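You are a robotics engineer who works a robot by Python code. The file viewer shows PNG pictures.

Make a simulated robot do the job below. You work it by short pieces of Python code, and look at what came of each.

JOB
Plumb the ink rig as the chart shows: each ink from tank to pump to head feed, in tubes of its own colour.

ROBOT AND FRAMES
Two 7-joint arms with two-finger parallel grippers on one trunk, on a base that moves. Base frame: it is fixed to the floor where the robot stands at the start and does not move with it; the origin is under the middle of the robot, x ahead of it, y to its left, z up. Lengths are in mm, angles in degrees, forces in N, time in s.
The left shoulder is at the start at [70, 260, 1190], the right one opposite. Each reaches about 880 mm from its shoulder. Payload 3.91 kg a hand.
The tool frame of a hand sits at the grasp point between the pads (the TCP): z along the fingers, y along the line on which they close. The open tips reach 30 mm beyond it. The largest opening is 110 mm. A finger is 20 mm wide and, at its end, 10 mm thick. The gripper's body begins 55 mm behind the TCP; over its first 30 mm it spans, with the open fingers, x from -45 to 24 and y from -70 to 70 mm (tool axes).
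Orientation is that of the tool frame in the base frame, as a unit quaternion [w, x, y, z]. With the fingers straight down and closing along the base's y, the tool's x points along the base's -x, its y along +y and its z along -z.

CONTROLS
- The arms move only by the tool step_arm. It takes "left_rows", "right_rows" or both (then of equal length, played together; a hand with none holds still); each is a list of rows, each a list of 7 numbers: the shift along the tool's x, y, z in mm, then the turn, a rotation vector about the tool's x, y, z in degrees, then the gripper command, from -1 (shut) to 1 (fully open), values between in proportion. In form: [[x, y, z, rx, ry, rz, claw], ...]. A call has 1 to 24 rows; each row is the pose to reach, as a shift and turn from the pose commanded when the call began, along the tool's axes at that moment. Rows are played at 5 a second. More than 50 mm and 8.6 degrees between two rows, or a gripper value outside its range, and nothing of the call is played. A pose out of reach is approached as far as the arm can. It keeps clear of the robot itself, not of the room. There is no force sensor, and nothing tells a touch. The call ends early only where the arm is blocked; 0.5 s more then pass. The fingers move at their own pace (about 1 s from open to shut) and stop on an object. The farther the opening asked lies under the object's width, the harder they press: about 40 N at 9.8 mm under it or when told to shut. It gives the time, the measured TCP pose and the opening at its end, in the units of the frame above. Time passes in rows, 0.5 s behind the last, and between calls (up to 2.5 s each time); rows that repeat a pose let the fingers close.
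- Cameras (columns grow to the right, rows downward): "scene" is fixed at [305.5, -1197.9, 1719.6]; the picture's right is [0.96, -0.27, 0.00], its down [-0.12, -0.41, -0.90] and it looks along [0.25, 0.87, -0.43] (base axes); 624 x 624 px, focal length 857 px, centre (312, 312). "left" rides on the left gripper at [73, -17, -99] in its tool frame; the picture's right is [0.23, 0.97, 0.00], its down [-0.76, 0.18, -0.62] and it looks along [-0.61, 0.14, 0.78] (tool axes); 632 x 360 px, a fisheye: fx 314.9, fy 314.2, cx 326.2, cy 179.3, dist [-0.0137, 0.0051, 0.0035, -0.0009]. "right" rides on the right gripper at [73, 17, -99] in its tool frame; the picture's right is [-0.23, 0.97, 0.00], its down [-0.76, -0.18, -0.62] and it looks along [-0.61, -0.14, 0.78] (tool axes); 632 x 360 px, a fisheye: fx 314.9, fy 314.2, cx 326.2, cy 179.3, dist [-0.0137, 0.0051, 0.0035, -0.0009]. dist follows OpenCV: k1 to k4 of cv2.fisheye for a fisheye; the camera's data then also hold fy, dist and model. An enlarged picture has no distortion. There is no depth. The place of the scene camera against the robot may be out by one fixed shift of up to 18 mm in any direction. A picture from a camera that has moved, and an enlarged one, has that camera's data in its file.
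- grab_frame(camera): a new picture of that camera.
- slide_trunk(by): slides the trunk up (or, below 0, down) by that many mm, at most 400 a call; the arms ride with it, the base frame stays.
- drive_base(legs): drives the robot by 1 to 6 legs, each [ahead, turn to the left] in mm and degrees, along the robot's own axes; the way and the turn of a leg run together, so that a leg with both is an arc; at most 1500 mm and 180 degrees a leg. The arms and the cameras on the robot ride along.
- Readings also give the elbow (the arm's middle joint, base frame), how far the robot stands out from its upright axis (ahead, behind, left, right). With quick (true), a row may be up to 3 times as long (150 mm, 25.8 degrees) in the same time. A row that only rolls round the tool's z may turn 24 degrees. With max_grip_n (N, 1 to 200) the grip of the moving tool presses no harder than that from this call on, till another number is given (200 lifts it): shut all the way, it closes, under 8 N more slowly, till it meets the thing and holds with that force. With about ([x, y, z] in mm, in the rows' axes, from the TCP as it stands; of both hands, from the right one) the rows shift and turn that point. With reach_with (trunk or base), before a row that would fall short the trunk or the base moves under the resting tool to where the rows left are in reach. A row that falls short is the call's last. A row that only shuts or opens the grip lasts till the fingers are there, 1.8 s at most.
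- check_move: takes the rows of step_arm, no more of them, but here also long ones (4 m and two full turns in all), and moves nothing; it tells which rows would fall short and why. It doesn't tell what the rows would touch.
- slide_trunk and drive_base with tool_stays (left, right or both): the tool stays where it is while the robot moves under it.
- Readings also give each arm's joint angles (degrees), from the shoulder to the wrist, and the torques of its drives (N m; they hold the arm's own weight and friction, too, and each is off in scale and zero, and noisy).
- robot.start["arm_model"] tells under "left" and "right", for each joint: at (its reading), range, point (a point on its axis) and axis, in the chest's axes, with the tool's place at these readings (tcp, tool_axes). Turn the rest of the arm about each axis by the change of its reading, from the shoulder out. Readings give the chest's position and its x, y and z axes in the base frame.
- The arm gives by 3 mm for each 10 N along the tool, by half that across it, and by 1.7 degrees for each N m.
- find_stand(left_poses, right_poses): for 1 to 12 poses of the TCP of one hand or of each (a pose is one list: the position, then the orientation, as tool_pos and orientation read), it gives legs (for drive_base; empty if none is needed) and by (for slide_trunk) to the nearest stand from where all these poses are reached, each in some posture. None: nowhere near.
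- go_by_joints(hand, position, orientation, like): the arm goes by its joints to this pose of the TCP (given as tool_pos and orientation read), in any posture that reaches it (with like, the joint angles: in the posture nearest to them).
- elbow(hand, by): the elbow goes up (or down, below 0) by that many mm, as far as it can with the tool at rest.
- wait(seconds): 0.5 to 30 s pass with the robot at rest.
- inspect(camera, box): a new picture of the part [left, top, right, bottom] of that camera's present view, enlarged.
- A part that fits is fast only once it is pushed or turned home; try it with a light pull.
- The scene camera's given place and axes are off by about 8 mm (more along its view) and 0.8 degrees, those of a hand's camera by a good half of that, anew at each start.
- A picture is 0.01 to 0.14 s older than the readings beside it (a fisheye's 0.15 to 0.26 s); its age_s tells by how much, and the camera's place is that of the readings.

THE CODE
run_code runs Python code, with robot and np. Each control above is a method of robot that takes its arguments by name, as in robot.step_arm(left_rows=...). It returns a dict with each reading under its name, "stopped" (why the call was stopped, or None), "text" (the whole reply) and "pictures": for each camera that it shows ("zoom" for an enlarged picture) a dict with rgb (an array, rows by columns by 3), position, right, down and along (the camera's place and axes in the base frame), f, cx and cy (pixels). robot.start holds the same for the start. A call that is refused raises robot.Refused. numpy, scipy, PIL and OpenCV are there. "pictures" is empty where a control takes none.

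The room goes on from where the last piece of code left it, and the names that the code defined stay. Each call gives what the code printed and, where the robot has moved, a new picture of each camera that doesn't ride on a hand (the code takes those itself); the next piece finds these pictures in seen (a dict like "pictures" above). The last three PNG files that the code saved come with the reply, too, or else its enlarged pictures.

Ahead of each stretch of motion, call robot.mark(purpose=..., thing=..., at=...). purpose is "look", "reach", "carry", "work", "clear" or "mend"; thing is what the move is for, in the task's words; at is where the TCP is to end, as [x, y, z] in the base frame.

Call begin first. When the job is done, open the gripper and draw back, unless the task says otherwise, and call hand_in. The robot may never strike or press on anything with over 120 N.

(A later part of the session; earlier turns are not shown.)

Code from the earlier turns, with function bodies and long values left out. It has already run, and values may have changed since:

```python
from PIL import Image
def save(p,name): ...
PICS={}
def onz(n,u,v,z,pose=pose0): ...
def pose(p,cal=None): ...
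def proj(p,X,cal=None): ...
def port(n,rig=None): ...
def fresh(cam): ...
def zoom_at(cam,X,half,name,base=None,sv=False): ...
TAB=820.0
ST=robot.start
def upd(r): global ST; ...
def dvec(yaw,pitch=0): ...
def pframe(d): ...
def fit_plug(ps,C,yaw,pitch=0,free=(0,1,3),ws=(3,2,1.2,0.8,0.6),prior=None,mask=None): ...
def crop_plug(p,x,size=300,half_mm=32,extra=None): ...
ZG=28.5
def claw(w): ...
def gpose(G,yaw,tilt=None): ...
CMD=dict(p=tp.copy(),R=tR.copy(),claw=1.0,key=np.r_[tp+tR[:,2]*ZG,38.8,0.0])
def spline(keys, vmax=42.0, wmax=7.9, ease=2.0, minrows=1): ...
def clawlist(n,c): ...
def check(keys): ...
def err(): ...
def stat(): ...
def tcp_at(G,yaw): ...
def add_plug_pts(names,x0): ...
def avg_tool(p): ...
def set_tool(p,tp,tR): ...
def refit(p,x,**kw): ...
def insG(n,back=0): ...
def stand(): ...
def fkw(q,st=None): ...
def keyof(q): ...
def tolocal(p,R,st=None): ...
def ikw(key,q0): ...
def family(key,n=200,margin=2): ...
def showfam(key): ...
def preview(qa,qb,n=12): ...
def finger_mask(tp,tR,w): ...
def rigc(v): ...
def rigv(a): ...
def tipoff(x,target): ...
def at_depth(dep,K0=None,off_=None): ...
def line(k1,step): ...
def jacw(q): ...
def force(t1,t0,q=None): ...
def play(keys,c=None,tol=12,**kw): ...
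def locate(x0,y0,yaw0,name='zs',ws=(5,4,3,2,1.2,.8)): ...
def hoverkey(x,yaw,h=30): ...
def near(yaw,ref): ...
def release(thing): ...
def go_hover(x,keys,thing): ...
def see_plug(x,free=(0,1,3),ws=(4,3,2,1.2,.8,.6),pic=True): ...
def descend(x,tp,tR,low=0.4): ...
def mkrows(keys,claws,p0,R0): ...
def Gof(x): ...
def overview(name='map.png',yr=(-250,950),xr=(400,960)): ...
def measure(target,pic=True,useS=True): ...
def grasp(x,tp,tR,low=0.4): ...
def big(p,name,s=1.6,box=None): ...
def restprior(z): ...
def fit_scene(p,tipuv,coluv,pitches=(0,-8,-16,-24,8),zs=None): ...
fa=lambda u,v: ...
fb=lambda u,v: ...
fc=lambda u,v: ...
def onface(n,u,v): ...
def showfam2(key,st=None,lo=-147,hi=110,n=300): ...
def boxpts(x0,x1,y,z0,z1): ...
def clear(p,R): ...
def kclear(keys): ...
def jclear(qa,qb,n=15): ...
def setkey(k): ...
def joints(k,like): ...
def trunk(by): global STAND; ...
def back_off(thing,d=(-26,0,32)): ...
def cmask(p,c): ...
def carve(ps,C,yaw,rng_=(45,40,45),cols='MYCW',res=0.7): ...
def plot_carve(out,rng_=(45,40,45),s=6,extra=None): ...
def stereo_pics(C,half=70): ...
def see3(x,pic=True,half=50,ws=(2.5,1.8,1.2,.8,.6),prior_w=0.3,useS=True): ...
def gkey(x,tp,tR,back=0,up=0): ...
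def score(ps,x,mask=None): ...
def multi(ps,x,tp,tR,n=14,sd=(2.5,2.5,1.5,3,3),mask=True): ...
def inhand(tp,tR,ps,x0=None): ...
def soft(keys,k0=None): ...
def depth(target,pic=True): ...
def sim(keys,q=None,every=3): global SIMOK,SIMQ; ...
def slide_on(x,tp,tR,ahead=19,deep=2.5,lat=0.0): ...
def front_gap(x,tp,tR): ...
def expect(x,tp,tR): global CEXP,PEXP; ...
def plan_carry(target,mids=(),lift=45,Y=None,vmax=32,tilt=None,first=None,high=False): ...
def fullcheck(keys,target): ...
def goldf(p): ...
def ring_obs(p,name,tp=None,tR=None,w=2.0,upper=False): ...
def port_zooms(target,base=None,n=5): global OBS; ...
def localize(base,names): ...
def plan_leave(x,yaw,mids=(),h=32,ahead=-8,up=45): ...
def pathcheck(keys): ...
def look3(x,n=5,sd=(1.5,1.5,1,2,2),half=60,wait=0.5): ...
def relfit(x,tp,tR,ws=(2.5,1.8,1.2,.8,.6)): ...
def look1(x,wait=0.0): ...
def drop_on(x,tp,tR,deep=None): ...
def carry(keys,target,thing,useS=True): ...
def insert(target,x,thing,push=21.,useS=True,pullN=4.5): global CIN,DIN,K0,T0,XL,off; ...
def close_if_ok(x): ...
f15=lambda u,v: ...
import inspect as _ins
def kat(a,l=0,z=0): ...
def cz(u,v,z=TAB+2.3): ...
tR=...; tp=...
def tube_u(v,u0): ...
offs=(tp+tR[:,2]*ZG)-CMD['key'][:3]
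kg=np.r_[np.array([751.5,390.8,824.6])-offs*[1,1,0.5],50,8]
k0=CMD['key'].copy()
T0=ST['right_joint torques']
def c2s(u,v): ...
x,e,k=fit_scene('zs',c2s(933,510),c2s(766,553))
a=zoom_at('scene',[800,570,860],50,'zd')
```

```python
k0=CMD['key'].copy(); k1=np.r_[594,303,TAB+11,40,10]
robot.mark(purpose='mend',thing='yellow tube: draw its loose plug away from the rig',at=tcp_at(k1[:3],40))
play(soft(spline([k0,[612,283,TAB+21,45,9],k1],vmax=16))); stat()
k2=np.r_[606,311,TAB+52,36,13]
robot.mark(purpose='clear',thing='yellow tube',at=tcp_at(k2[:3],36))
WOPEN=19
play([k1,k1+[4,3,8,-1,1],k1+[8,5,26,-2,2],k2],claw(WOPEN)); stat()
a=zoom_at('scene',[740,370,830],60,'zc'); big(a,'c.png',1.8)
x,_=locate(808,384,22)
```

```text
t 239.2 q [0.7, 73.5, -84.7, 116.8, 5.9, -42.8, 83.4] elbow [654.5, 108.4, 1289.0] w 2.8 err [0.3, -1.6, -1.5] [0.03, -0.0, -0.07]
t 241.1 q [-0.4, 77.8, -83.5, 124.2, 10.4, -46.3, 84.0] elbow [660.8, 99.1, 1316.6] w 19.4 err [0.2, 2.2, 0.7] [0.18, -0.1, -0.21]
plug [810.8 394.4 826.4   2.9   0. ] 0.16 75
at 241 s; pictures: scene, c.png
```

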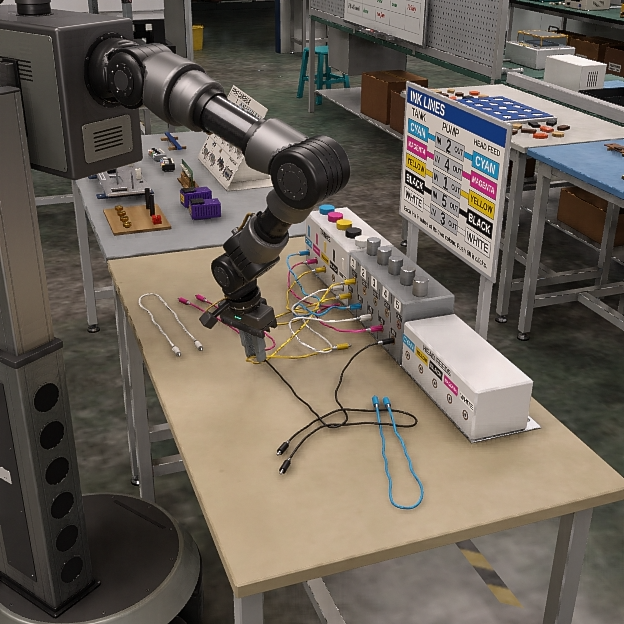

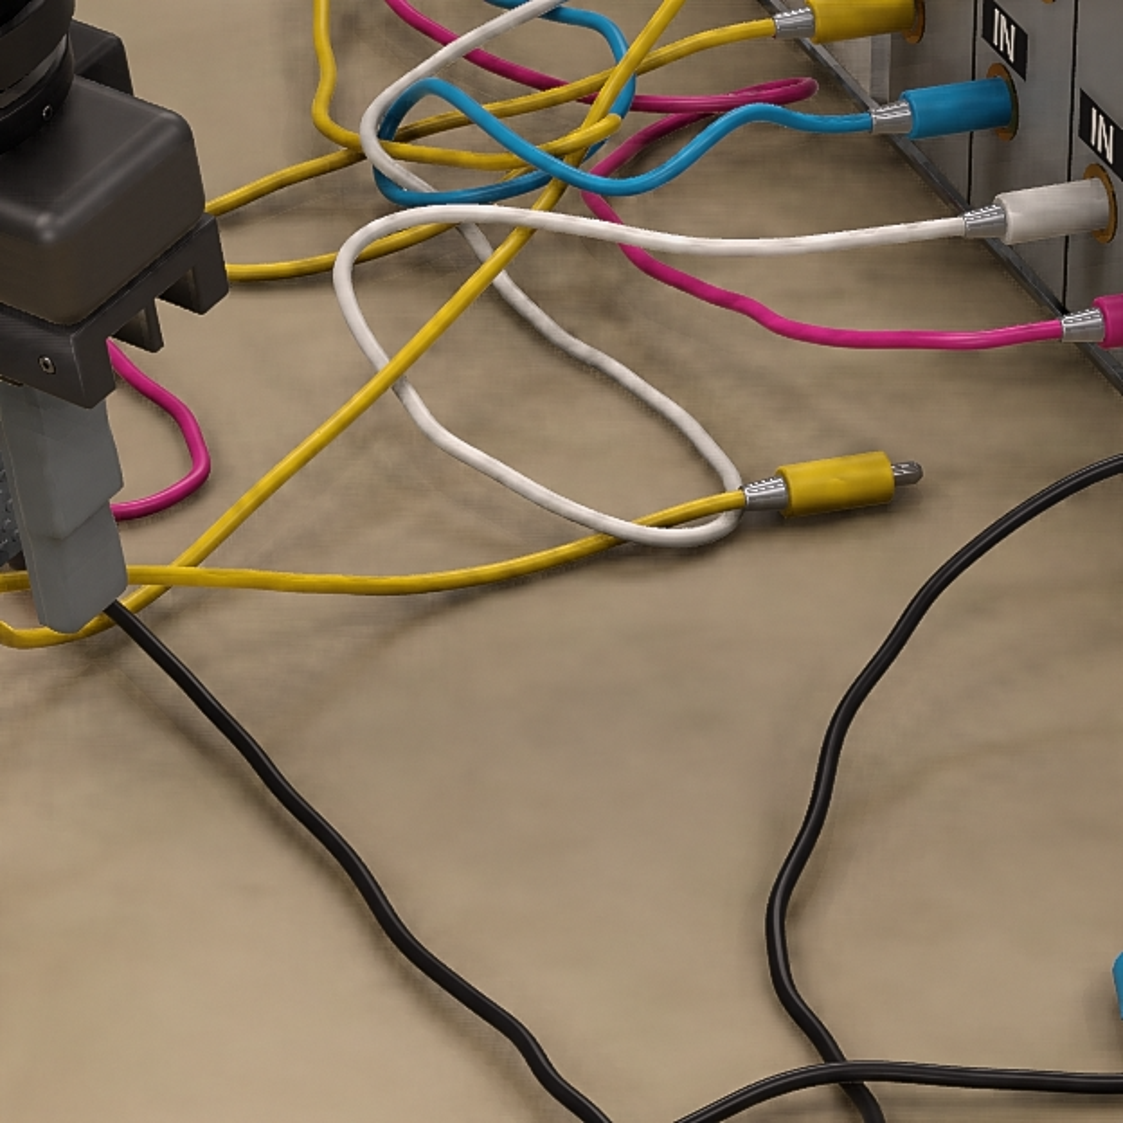

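```python
big(fresh('right'),'hand.png',2); a=zoom_at('scene',[620,340,840],45,'zd'); big(a,'c.png',1.5)
```

```text
at 241 s; pictures: hand.png, c.png
```

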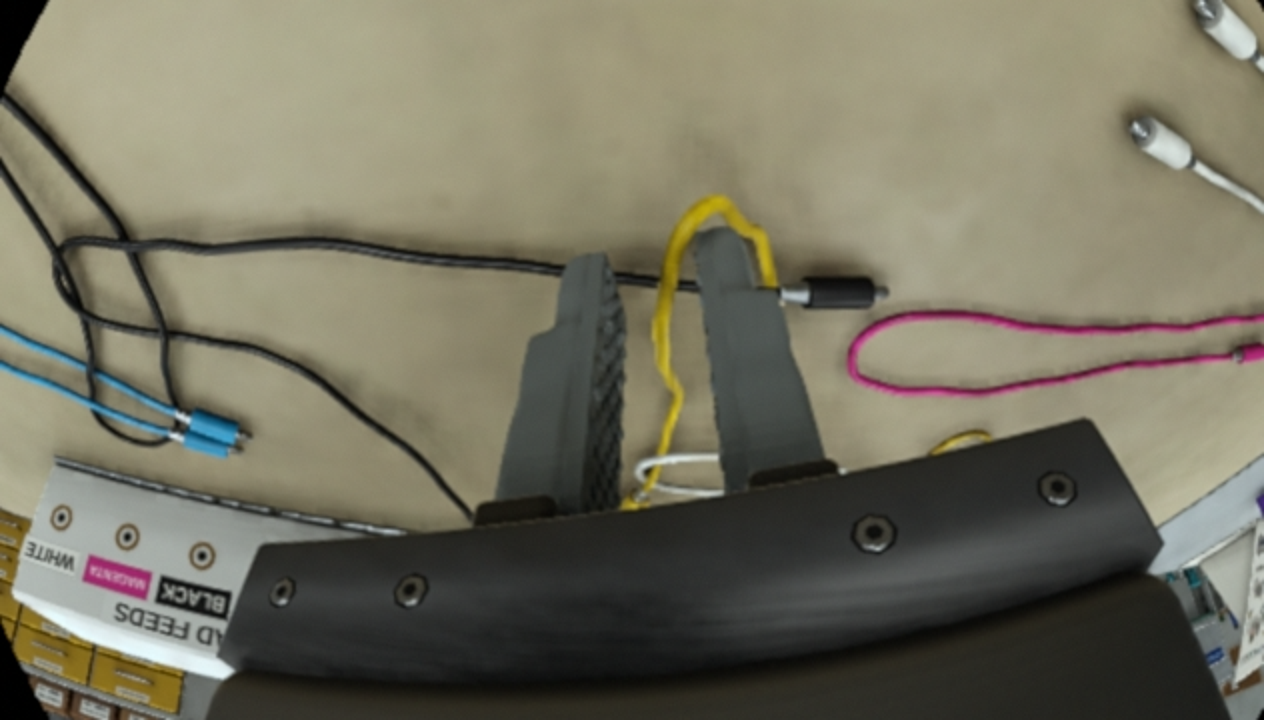

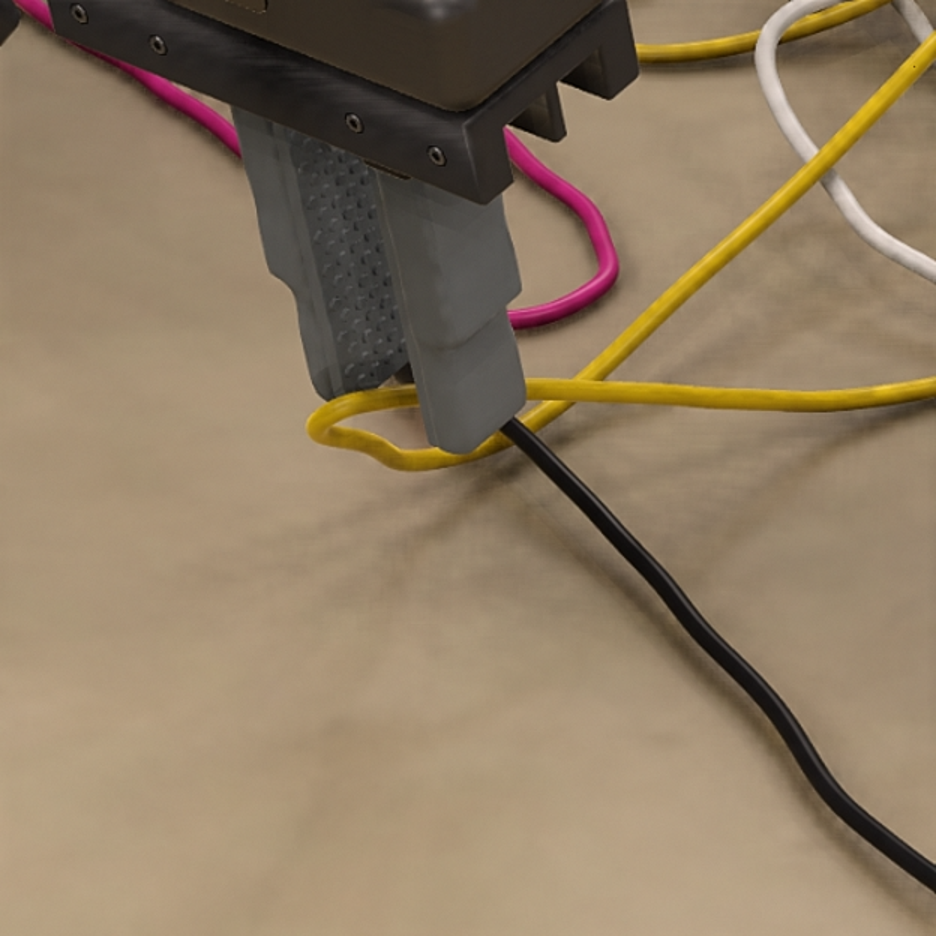

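```python
k0=CMD['key'].copy(); H=np.r_[Gof(x)+dvec(x[3])*-24+[0,-2,33],4,30]
keys=np.array(soft(spline([k0,k0+[14,6,28,-3,2],[700,350,915,18,22],[762,384,897,7,28],H],vmax=38)))
print(np.round(keys).astype(int))
if pathcheck(keys):
    go_hover(x,keys,'yellow tube, second plug'); x,tp,tR=look3(x); big(fresh('right'),'hand.png',2); save(PICS['side'],'side.png')
```

```text
[[609 312 880  35  13]
 [621 318 901  33  15]
 [653 330 910  27  18]
 [685 343 914  21  21]
 [715 358 914  15  23]
 [744 375 906  10  26]
 [770 387 889   6  29]
 [782 391 867   4  30]
 [785 391 860   4  30]
 [785 391 860   4  30]]
10 rows; sim True [ 15  67 -73 109  -6 -59 118] clear [105.2  49.8  33. ]
every row is in reach
t 243.6 q [16.2, 66.7, -74.0, 109.7, -6.8, -59.4, 119.4] elbow [688.2, 154.8, 1260.0] w 19.4 err [-0.2, 0.9, 0.9] [-0.12, -0.16, 0.0]
ports ['I2', 'I4'] 0.2 [-0.2  1.1  0.5]
0.398 [814.2 395.9 826.2   4.7  10.7] in tool [-8.3  0.5 74.2]
0.404 [813.9 395.9 826.1   4.8  11.4] in tool [-8.   0.5 74.2]
0.408 [814.2 395.9 826.5   5.   13.7] in tool [-8.4  0.5 74. ]
at 244 s; pictures: scene, t.png, hand.png, side.png
```

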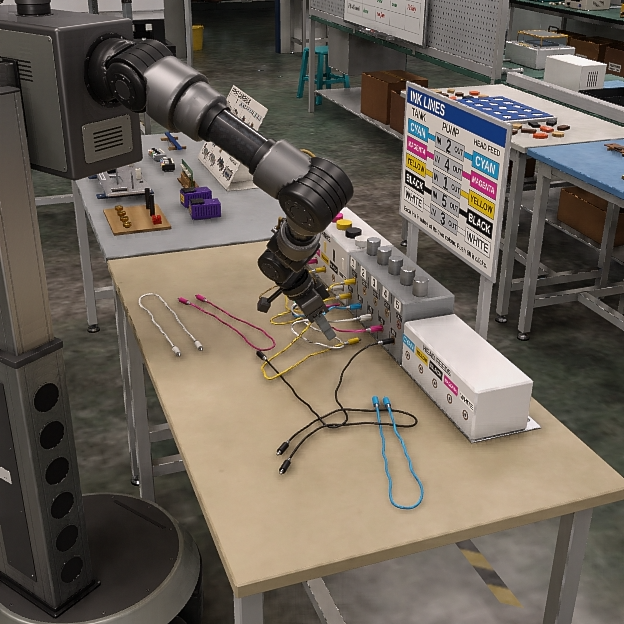

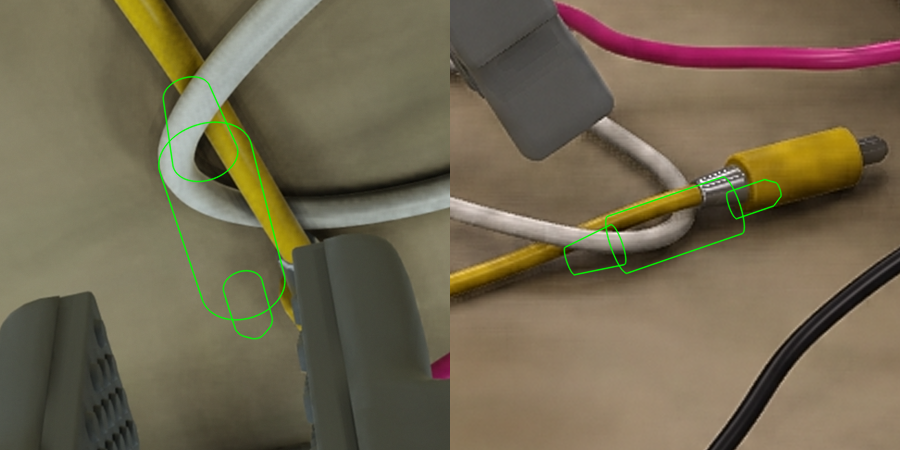

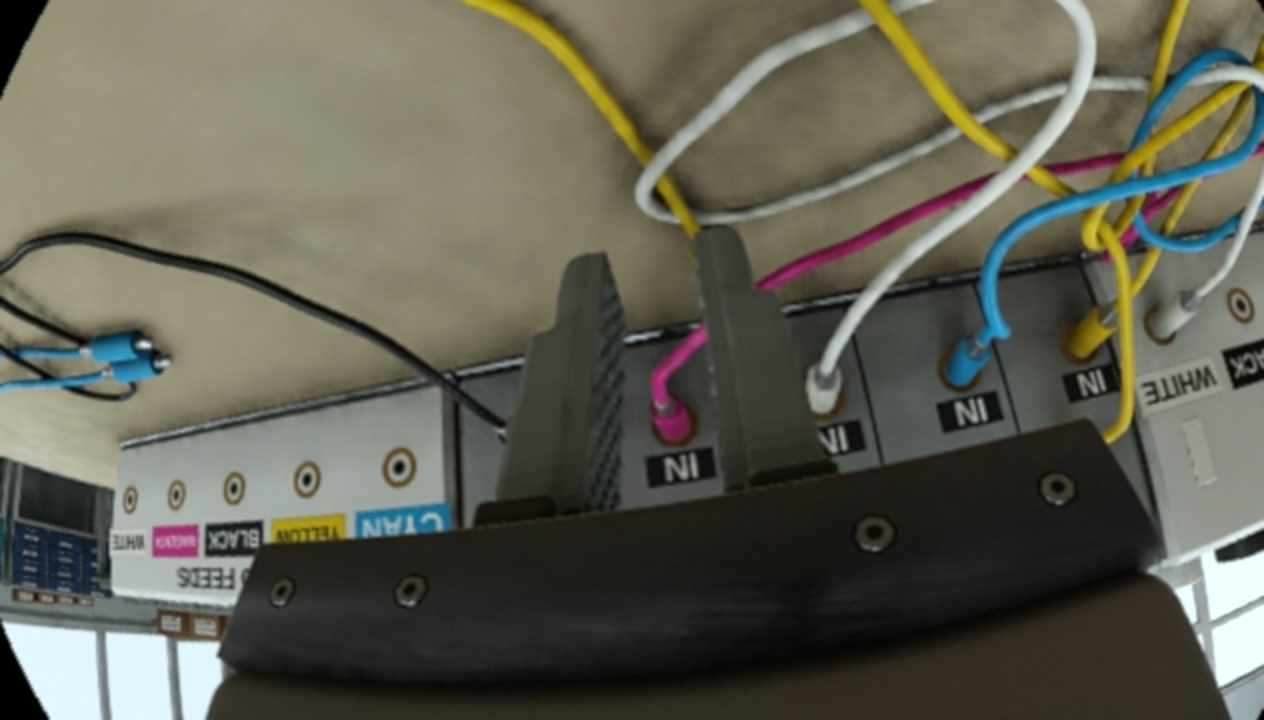

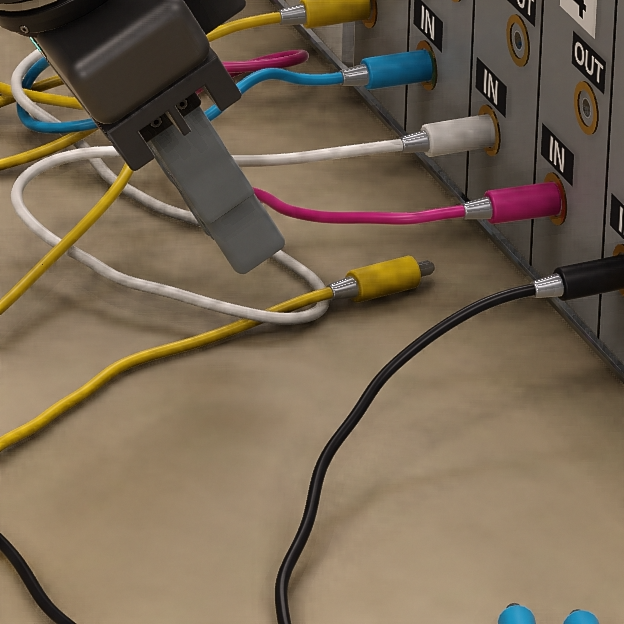

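```python
def PJ(p,X): return proj(p,np.array(X),pose) if 'pose' in _ins.signature(proj).parameters else proj(p,np.array(X))
def colmask(p,c):
    im=np.asarray(p['rgb']).astype(float); R,G,B=im[...,0],im[...,1],im[...,2]
    return {'y':(R-B>85)&(G-B>65),'m':(R-G>70)&(B-G>20),'c':(B-R>70),'k':(im.max(-1)<55),'w':(im.min(-1)>150)}[c]
from scipy import ndimage as ndi
def tube_stereo(side,uvs,ph,c,hr=(1,30)):
    m=colmask(ph,c); D=ndi.distance_transform_edt(m)-ndi.distance_transform_edt(~m); D=ndi.gaussian_filter(D,0.8); out=[]
    for u,v in uvs:
        best=None
        for hh in np.arange(*hr,0.2):
            X=onz(side,u,v,TAB+hh,pose); uv=PJ(ph,X)
            if not(0<=uv[1]<m.shape[0]-1 and 0<=uv[0]<m.shape[1]-1): continue
            e=ndi.map_coordinates(D,[[uv[1]],[uv[0]]],order=1)[0]
            if best is None or e>best[0]: best=(e,X)
        if best: print((u,v),round(best[0],1),np.round(best[1],1)); out.append(best[1])
    return np.array(out)
hb=fresh('right'); hb['cam']='right'; set_tool(hb,tp,tR); PICS['hb']=hb
T=tube_stereo('side',[(310,297),(245,324),(215,335),(185,345),(155,352),(125,362)],hb,'y',(1,16))
print('magenta'); M=tube_stereo('side',[(340,218),(300,214),(270,200)],hb,'m',(10,50))
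x,e,k=fit_scene('side',(434,267),(332,290)); print(x,e,k)
print('white',[np.round(onz('side',u,v,TAB+h,pose)[:2]).tolist() for u,v,h in [(300,317,5),(265,316,8),(220,305,6),(180,296,5),(130,281,5),(305,273,2.3),(285,258,2.3)]])
```

```text
(310, 297) 2.0 [813.  402.4 828. ]
(245, 324) -1.6 [785.6 393.6 825. ]
(215, 335) 3.1 [773.5 390.7 823.6]
(185, 345) 3.8 [761.1 386.8 823.2]
(155, 352) 3.8 [749.  383.7 823.6]
(125, 362) 4.3 [736.3 378.4 824. ]
magenta
(340, 218) 2.2 [822.9 399.8 860.6]
(300, 214) 2.5 [817.  429.9 848. ]
(270, 200) 2.1 [810.8 448.2 845.6]
[861.3 463.6 797.7   8.9   2.8] 0.0869639505487203 93
white [[806.0, 393.0], [793.0, 392.0], [780.0, 407.0], [768.0, 420.0], [754.0, 436.0], [820.0, 431.0], [816.0, 444.0]]
at 244 s; pictures: none, as the robot has not moved
```

```python
offs=(tp+tR[:,2]*ZG)-CMD['key'][:3]; print(offs)
kg=np.r_[np.array([759.,386.3,825.6])-offs*[1,1,0.4],17,17]; k0=CMD['key'].copy()
robot.mark(purpose='mend',thing='yellow tube: draw its loose plug out from under the magenta tube',at=tcp_at(kg[:3],17))
keys=np.array(soft(spline([k0,[764,386,850,13,21],kg+[0,0,10,0,0],kg],vmax=16,ease=1.5))); print(np.round(keys,1))
play(keys); stat()
play([kg],-1.0); print('width',ST['right_width'])
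if 0.8<ST['right_width']<6:
    k2=np.r_[704,326,827,30,17]
    robot.mark(purpose='mend',thing='yellow tube: draw its loose plug out from under the magenta tube',at=tcp_at(k2[:3],30))
    play(soft(spline([kg,[733,357,831,24,17],k2],vmax=16))); stat()
a=zoom_at('scene',[760,370,830],56,'zc'); big(a,'c.png',1.8)
```

```text
[-0.7  2.2  1.9]
[[780.4 390.1 859.3   5.6  28.4]
 [768.3 387.3 854.3  10.5  23.5]
 [761.2 384.8 843.8  15.4  18.6]
 [759.7 384.1 829.5  17.   17. ]
 [759.7 384.1 825.   17.   17. ]
 [759.7 384.1 824.8  17.   17. ]]
t 245.7 q [18.2, 66.4, -73.1, 103.3, -23.3, -42.3, 118.1] elbow [690.0, 161.7, 1259.7] w 19.4 err [-2.1, 0.5, -0.5] [-0.06, -0.11, -0.15]
width 2.9
t 249.3 q [7.7, 73.5, -78.5, 108.4, -2.2, -37.2, 96.3] elbow [671.7, 120.0, 1292.8] w 2.9 err [-0.6, 2.0, -0.9] [-0.02, -0.04, 0.01]
at 249 s; pictures: scene, c.png
```

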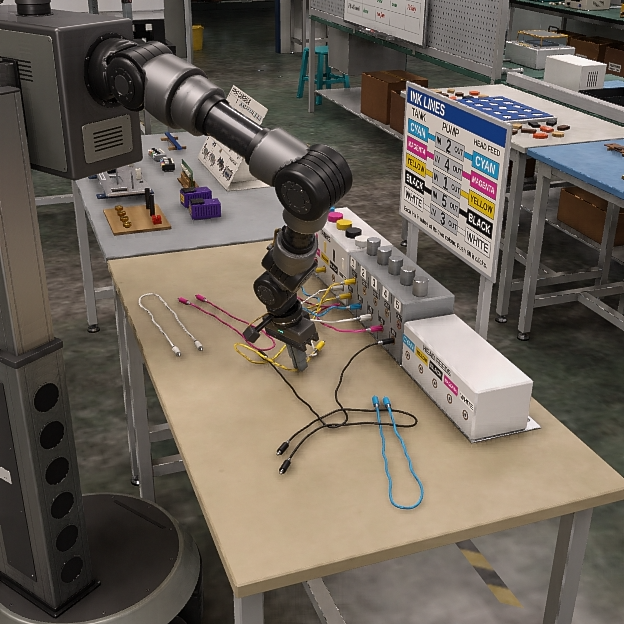

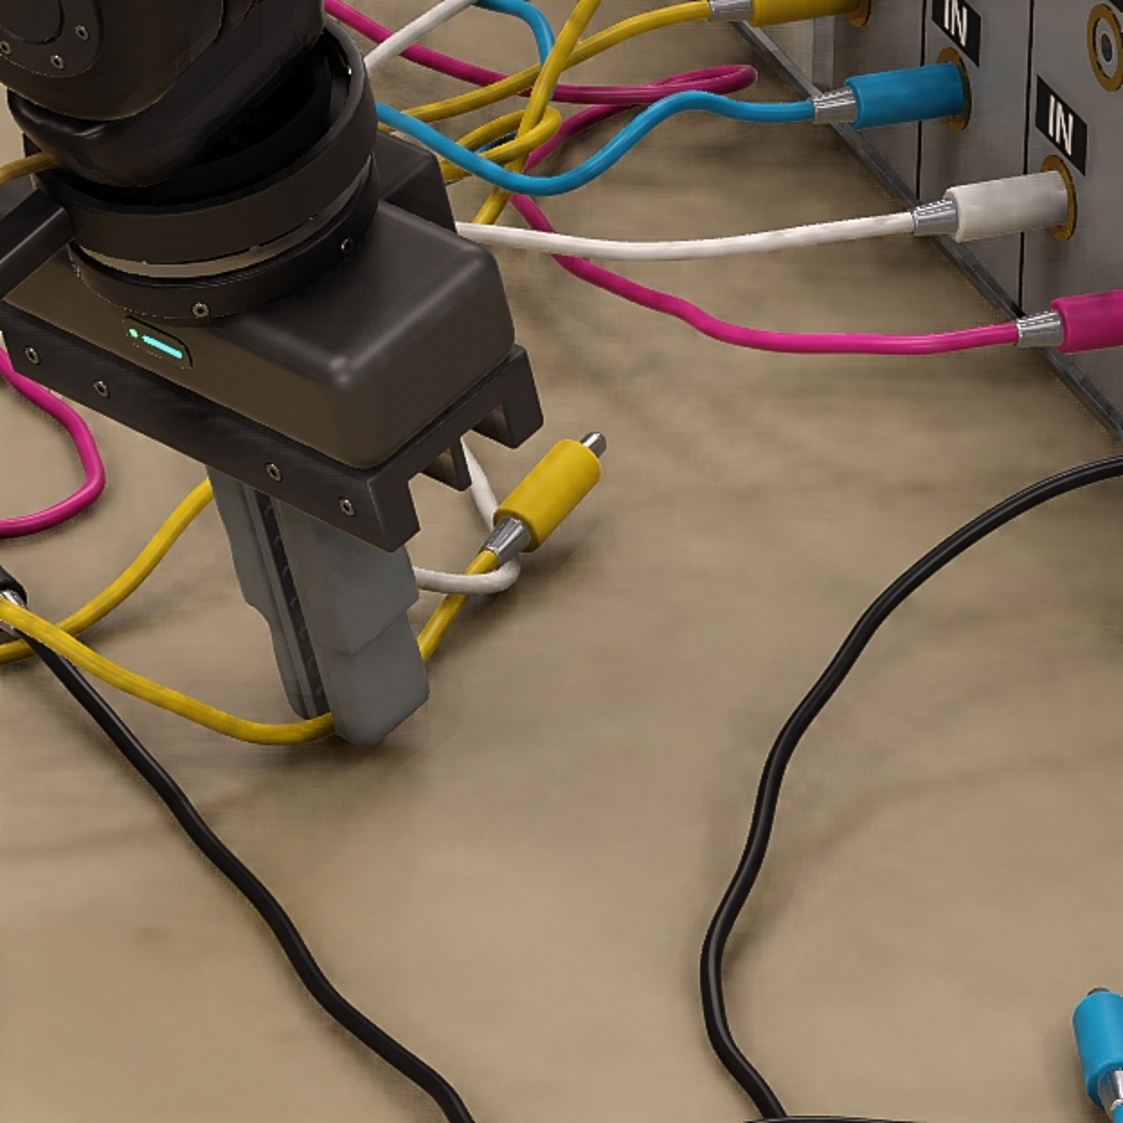

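```python
k0=CMD['key'].copy(); k2=np.r_[728,345,868,30,25]
robot.mark(purpose='clear',thing='yellow tube',at=tcp_at(k2[:3],30))
WOPEN=20
play([k0]+soft([k0+[0,0,10,0,1],k0+[8,6,28,0,4],k2]),claw(WOPEN)); stat()
upd(robot.wait(seconds=0.5))
p,zs,tp,tR,base=stereo_pics(np.array([775,385,828.]),70); big(base,'hand.png',2); big(zs,'side.png',1.5)
```

```text
t 250.8 q [6.0, 76.9, -77.3, 114.5, 8.3, -40.2, 90.2] elbow [670.1, 110.6, 1312.8] w 19.9 err [-0.2, 1.9, 0.4] [0.11, 0.41, 0.07]
ports ['I1', 'I3'] 0.2 [-0.7  0.8 -0. ]
at 251 s; pictures: scene, hand.png, side.png
```

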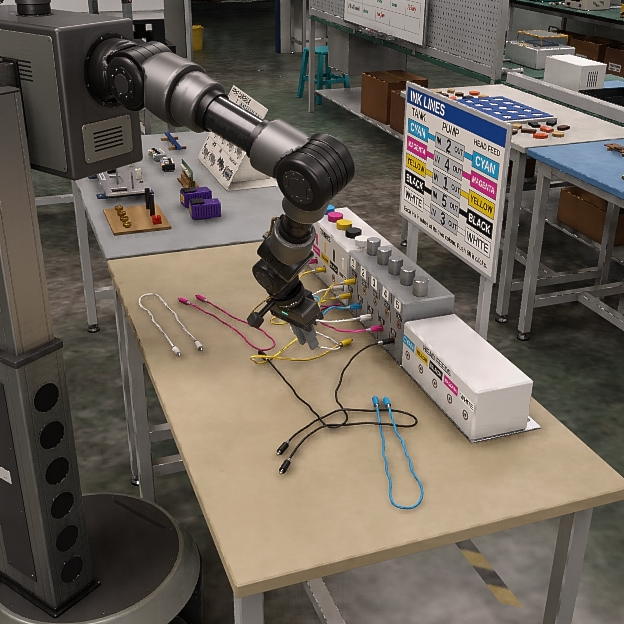

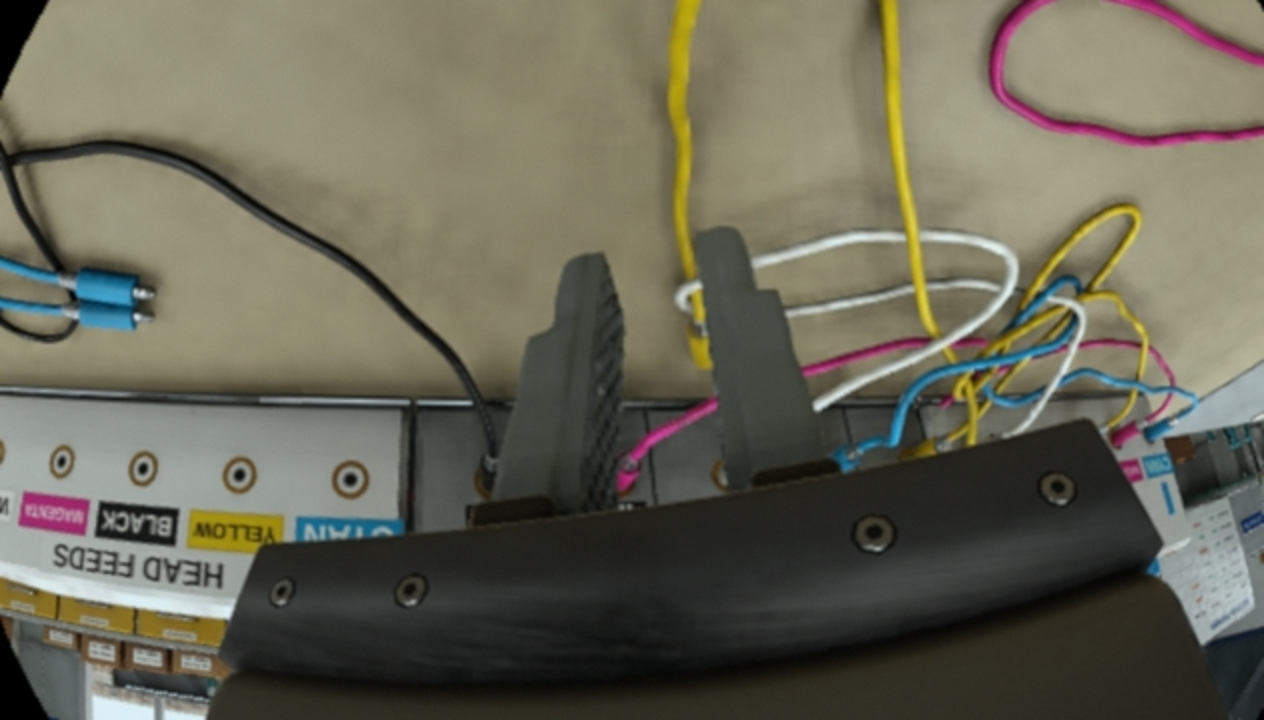

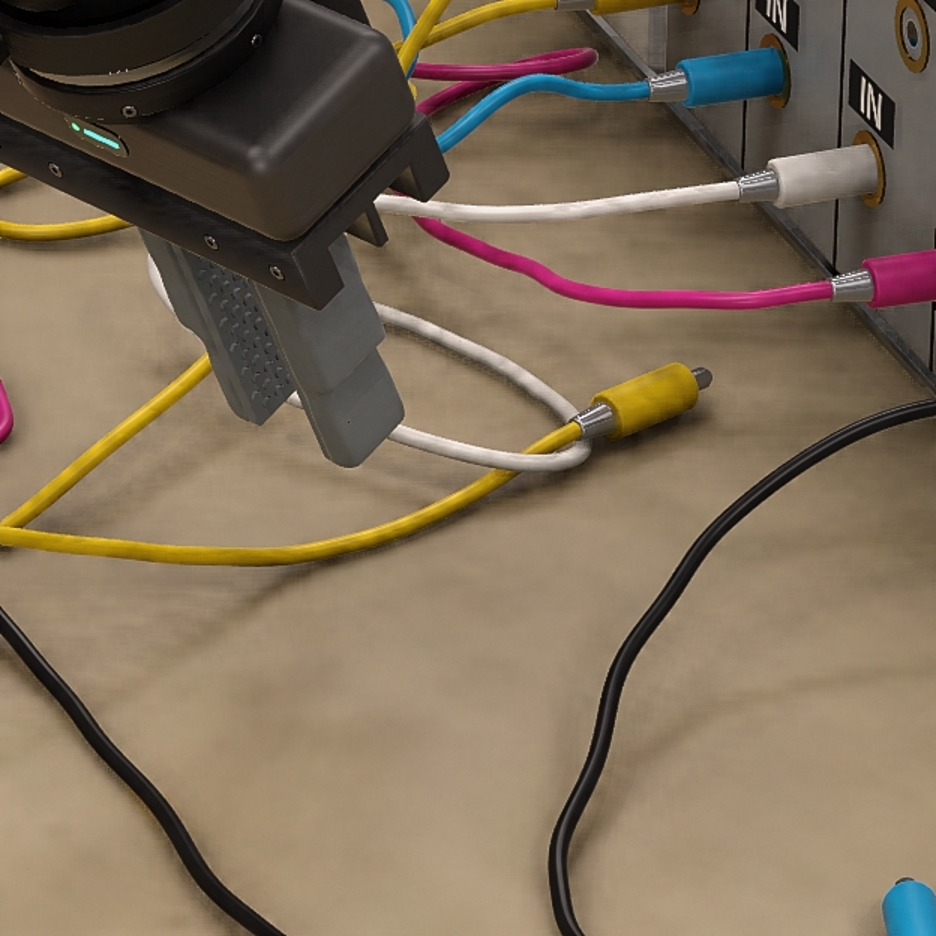

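```python
zs=PICS['side']; p=zoom_at('right',[825,405,828],55,'hand'); set_tool(p,tp,tR)
A=onz('side',710/1.5,377/1.5,828,pose); B=onz('side',578/1.5,430/1.5,828,pose); print(A,B,np.linalg.norm(A-B))
x0=np.r_[(A+B)/2,np.degrees(np.arctan2(*(A-B)[[1,0]])),-3]
x=multi([p,zs],x0,tp,tR,n=10,sd=(1.5,2,1,3,3))
hb=fresh('right'); set_tool(hb,tp,tR); PICS['hb']=hb
print('magenta'); M=tube_stereo('side',[(u/1.5,v/1.5) for u,v in [(800,293),(720,301),(650,299),(600,293),(560,282),(520,263),(470,245)]],hb,'m',(10,50))
print('white'); W_=tube_stereo('side',[(u/1.5,v/1.5) for u,v in [(560,407),(530,382),(490,359),(440,333),(480,457),(430,446)]],hb,'w',(2,25))
dh=dvec(x[3]); left=pframe(dh)[:,1]
print(np.round([[(X-x[:3])@dh,(X-x[:3])@left,X[2]] for X in list(M)+list(W_)],1))
```

```text
[845.6 416.5 828. ] [806. 398. 828.] 43.72066794857517
0.254 [825.8 407.7 828.2  26.3  -0.8] in tool [-87.8   1.7 114.5]
0.254 [825.8 407.7 828.2  26.3  -0.8] in tool [-87.8   1.7 114.5]
0.254 [825.8 407.7 828.2  26.3  -0.8] in tool [-87.8   1.7 114.5]
magenta
(533.3333333333334, 195.33333333333334) 1.8 [856.9 383.6 866.2]
(480.0, 200.66666666666666) 2.3 [836.9 384.4 866.2]
(433.3333333333333, 199.33333333333334) 1.9 [818.4 382.1 870.2]
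(400.0, 195.33333333333334) 1.0 [810.8 397.8 865. ]
(373.3333333333333, 188.0) -0.1 [817.3 452.  840.4]
(346.6666666666667, 175.33333333333334) 1.6 [808.7 458.4 843.6]
(313.3333333333333, 163.33333333333334) 1.3 [801.9 479.9 839. ]
white
(373.3333333333333, 271.3333333333333) -14.1 [799.  390.4 839.2]
(353.3333333333333, 254.66666666666666) -3.9 [804.9 435.1 822.4]
(326.6666666666667, 239.33333333333334) 1.3 [797.3 445.  824.8]
(293.3333333333333, 222.0) 0.6 [790.4 466.1 822.4]
(320.0, 304.6666666666667) 0.1 [776.8 383.1 832.2]
(286.6666666666667, 297.3333333333333) 1.8 [771.7 409.  822.4]
[[ 17.2 -35.4 866.2]
 [ -0.5 -25.8 866.2]
 [-18.  -19.6 870.2]
 [-17.9  -2.2 865. ]
 [ 11.9  43.4 840.4]
 [  7.1  53.1 843.6]
 [ 10.6  75.3 839. ]
 [-31.8  -3.6 839.2]
 [ -6.6  33.9 822.4]
 [ -9.   46.1 824.8]
 [ -5.9  68.1 822.4]
 [-54.8  -0.3 832.2]
 [-47.9  25.2 822.4]]
at 251 s; pictures: t.png
```

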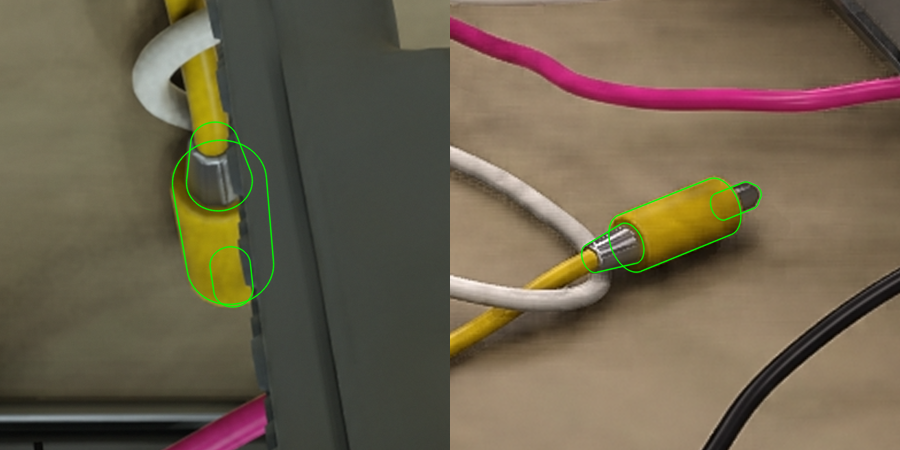

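```python
k0=CMD['key'].copy(); WOPEN=22
H=np.r_[Gof(x)+dvec(x[3])*-30+[0,-1.5,20],x[3],30]
keys=np.array(soft(spline([k0,np.r_[(k0[:2]+H[:2])/2,862,28,28],H],vmax=24))); print(np.round(keys,1))
if pathcheck(keys):
    go_hover(x,keys,'yellow tube, second plug'); x,tp,tR=look3(x); big(fresh('right'),'hand.png',2); save(PICS['side'],'side.png')
```

```text
[[732.5 348.1 867.6  29.7  25.4]
 [745.9 357.2 865.6  28.9  26.7]
 [763.5 369.2 861.8  28.   28.1]
 [780.6 380.8 856.1  27.1  29.2]
 [793.1 389.3 850.6  26.5  29.8]
 [797.  391.9 848.6  26.3  30. ]
 [797.2 392.  848.5  26.3  30. ]]
7 rows; sim True [ 12  69 -74 104   3 -40  94] clear [79.8 38.7 21.8]
every row is in reach
t 253.0 q [13.7, 69.5, -75.0, 103.9, 2.8, -39.7, 93.9] elbow [683.6, 139.7, 1269.0] w 21.8 err [0.8, 1.0, -0.2] [-0.02, -0.02, 0.12]
ports ['I1', 'I3', 'TW'] 0.2 [-0.3  0.8  0.7]
0.106 [825.7 407.7 828.3  26.3  -1.2] in tool [-16.   -0.9  62.8]
0.106 [825.7 407.7 828.3  26.3  -1.2] in tool [-16.   -0.9  62.8]
0.106 [825.7 407.7 828.3  26.3  -1.2] in tool [-16.   -0.9  62.8]
at 254 s; pictures: scene, t.png, hand.png, side.png
```

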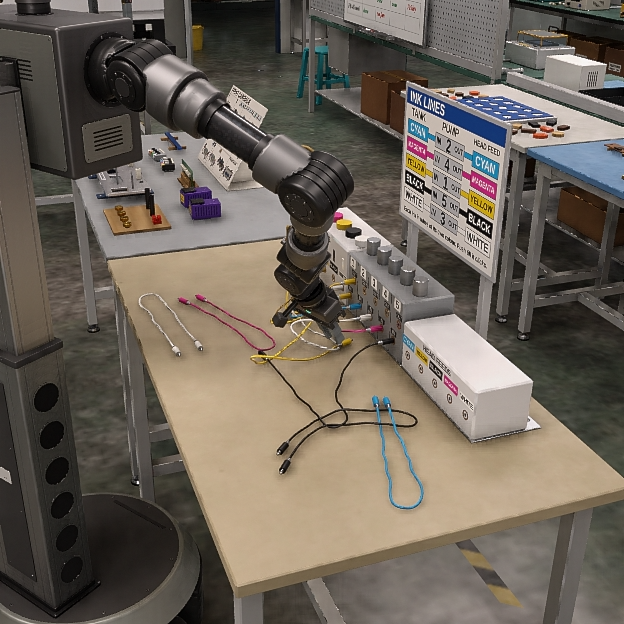

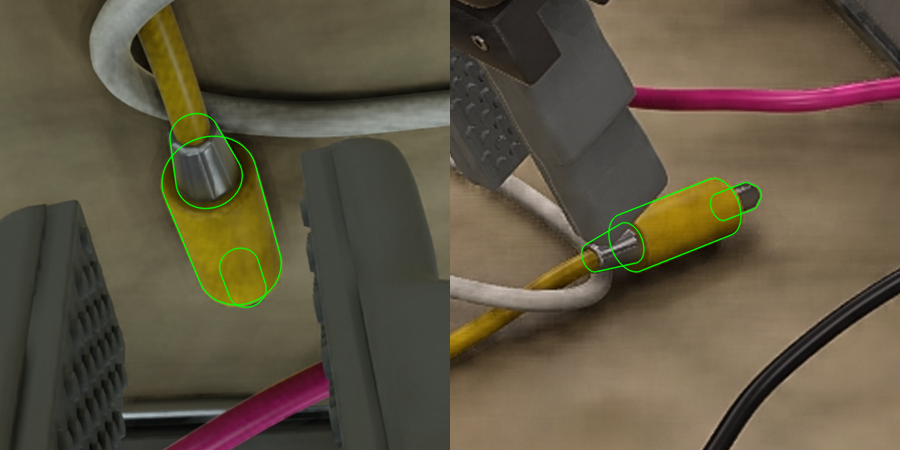

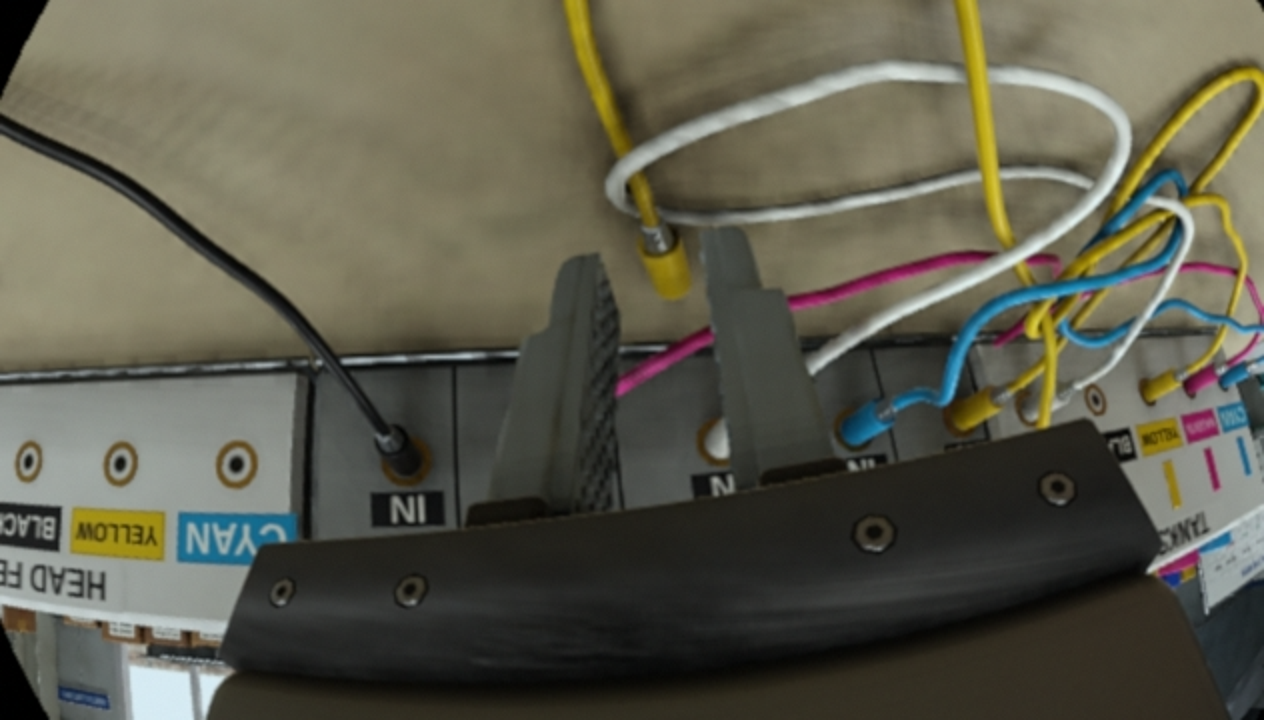

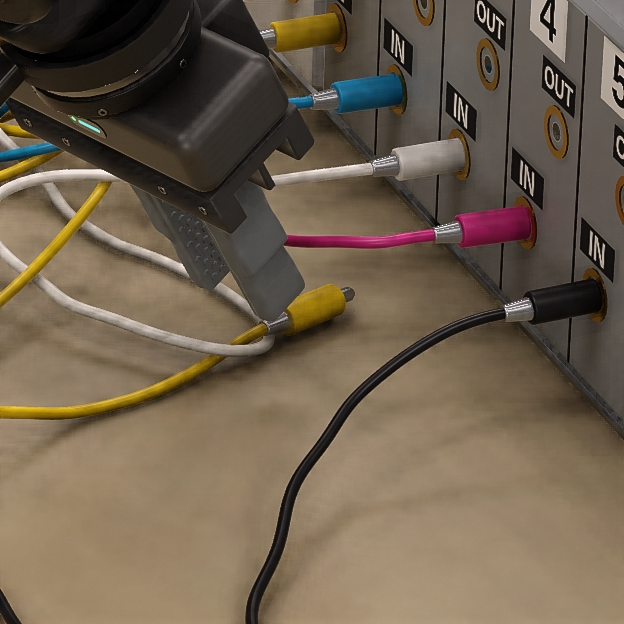

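```python
hb=fresh('right'); set_tool(hb,tp,tR); PICS['hb']=hb; dh=dvec(x[3]); left=pframe(dh)[:,1]
print(np.round([[(X-x[:3])@dh,(X-x[:3])@left] for X in [onz('hb',u/2,v/2,TAB+2.3,pose) for u,v in [(680,218),(710,220),(740,219),(780,216)]]],1))
x,s_=relfit(x,tp,tR)
kf=gkey(x,tp,tR,0.0,-0.4)
def kat(a,z): 
    k=kf.copy(); k[:3]+=dh*a+[0,0,z]; return k
WOPEN=19
play(soft([kat(-21,17),kat(-10,12),kat(-3,5),kf]),claw(19)); stat()
ok,x,tp,tR=close_if_ok(x); print(ok); save(PICS['side'],'side.png')
```

```text
[[-14.1   6.9]
 [-10.1  15. ]
 [ -7.8  23.5]
 [ -5.6  35.2]]
rel [825.7 407.7 828.3  26.3  -1.2] 0.087 in tool [-16.   -0.9  62.8]
t 254.7 q [16.8, 65.9, -73.2, 96.5, -4.1, -35.9, 96.2] elbow [684.6, 156.8, 1255.9] w 18.7 err [-1.0, -0.4, 2.4] [0.01, 0.11, 0.06]
ports ['I3'] 0.2 [-0.1  1.   1. ]
rel [826.1 408.1 828.3  26.1  -1.2] 0.144 in tool [-2.7  0.4 32.1]
gap 7.2 (by earlier fit 6.7) lateral 0.4 height 1.8
NOT closed
False
at 255 s; pictures: scene, t.png, side.png
```

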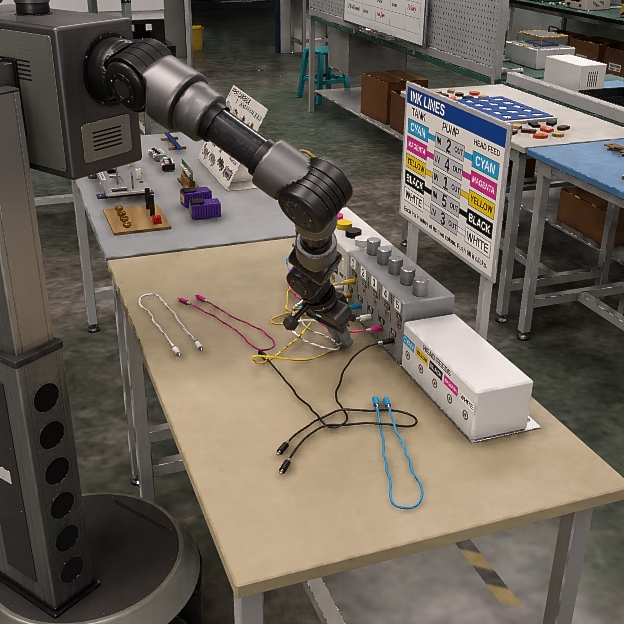

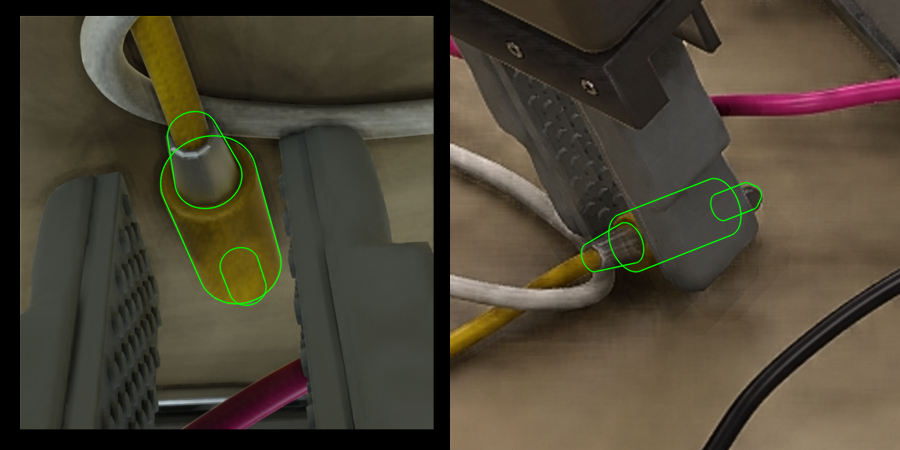

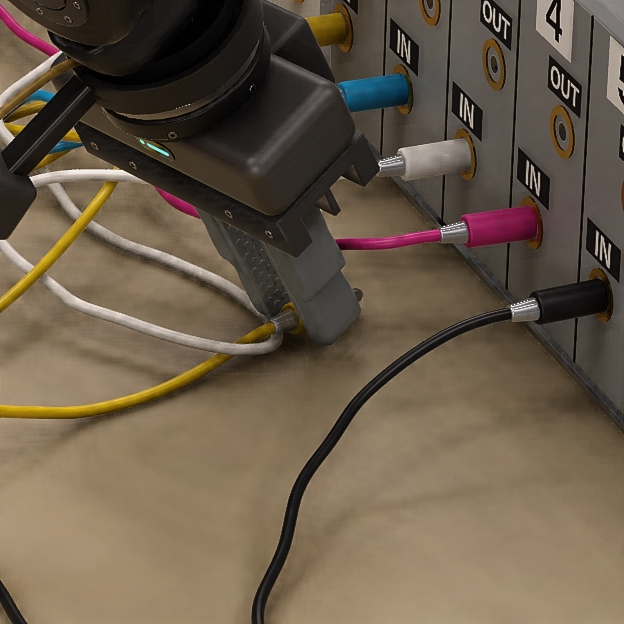

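```python
k0=CMD['key'].copy(); k1=k0.copy(); k1[:3]+=dh*2.8+[0,0,-0.6]
play([k0+(k1-k0)*np.array([0.8,0.8,-1,1,1]),k1,k1]); stat()
ok,x,tp,tR=close_if_ok(x); print(ok); save(PICS['side'],'side.png')
```

```text
t 256.0 q [17.1, 65.7, -73.0, 96.2, -4.7, -35.7, 96.4] elbow [684.4, 160.3, 1256.3] w 18.8 err [-1.1, 0.5, 3.1] [0.06, 0.24, 0.2]
ports ['I3'] 0.3 [-0.1  1.1  1. ]
rel [827.8 409.3 828.3  26.1  -1.2] 0.175 in tool [-2.2  0.3 31.9]
gap 6.7 (by earlier fit 4.6) lateral 0.3 height 1.9
NOT closed
False
at 257 s; pictures: scene, t.png, side.png
```

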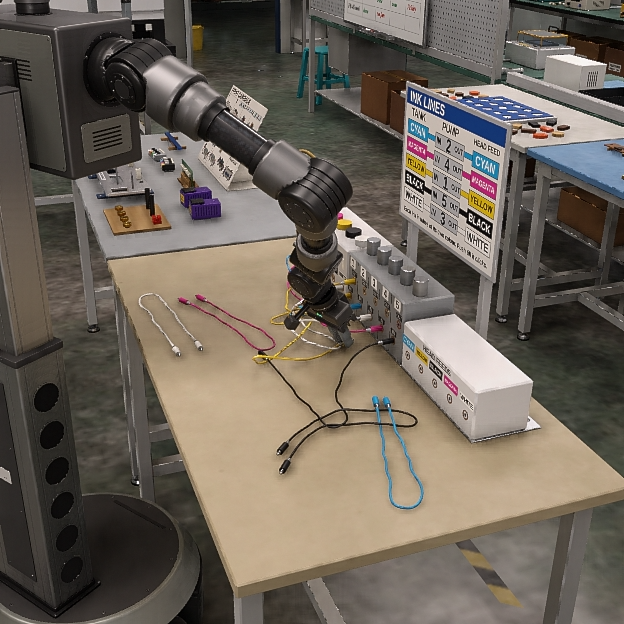

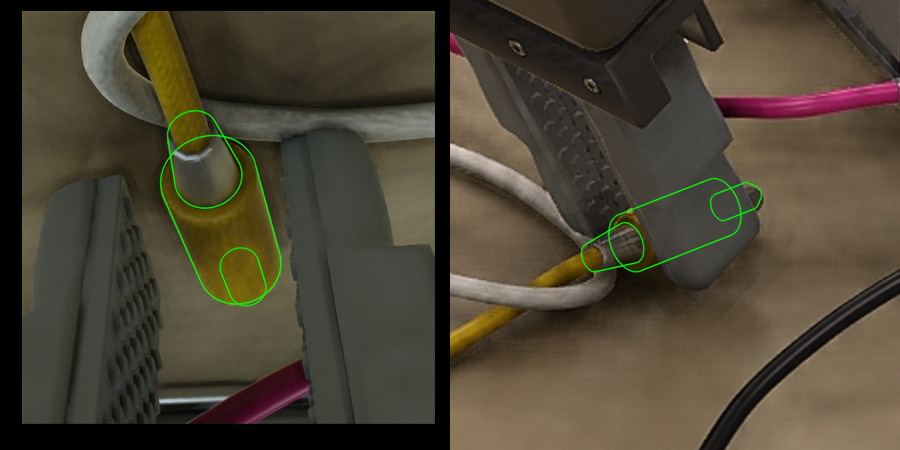

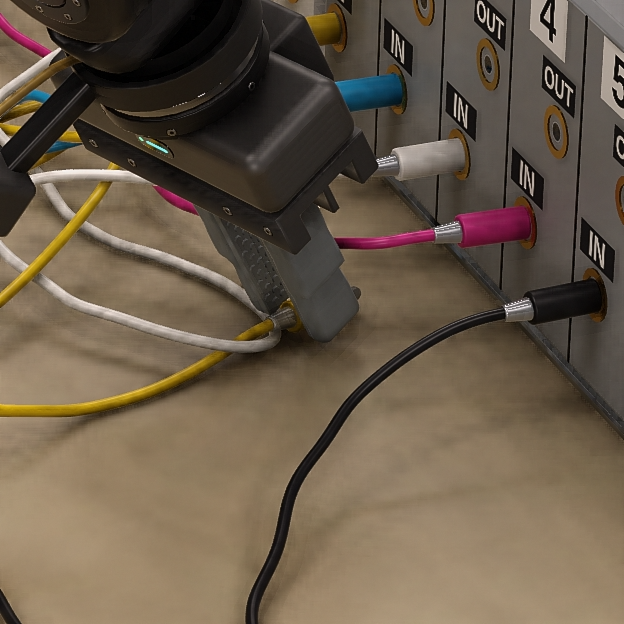

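```python
expect(x,tp,tR)
k1=CMD['key'].copy(); k1[2]+=0.8
play([k1,k1],-1.0); stat()
xx,tp,tR,s_=look1(x,0.5); print(front_gap(xx,tp,tR))
```

```text
CEXP [-2.2  0.3 31.9] PEXP 0.1
t 257.4 q [17.1, 65.6, -73.0, 96.2, -4.6, -35.5, 96.4] elbow [687.4, 162.1, 1259.0] w 10.7 err [-1.0, 2.7, 3.0] [0.42, 0.32, 0.17]
ports ['I2'] 0.2 [-0.3  1.5  0.7]
rel [827.9 410.7 828.3  32.4  -1.2] 0.233 in tool [-2.1 -1.1 31.7]
6.397083918669808
at 258 s; pictures: scene, t.png
```

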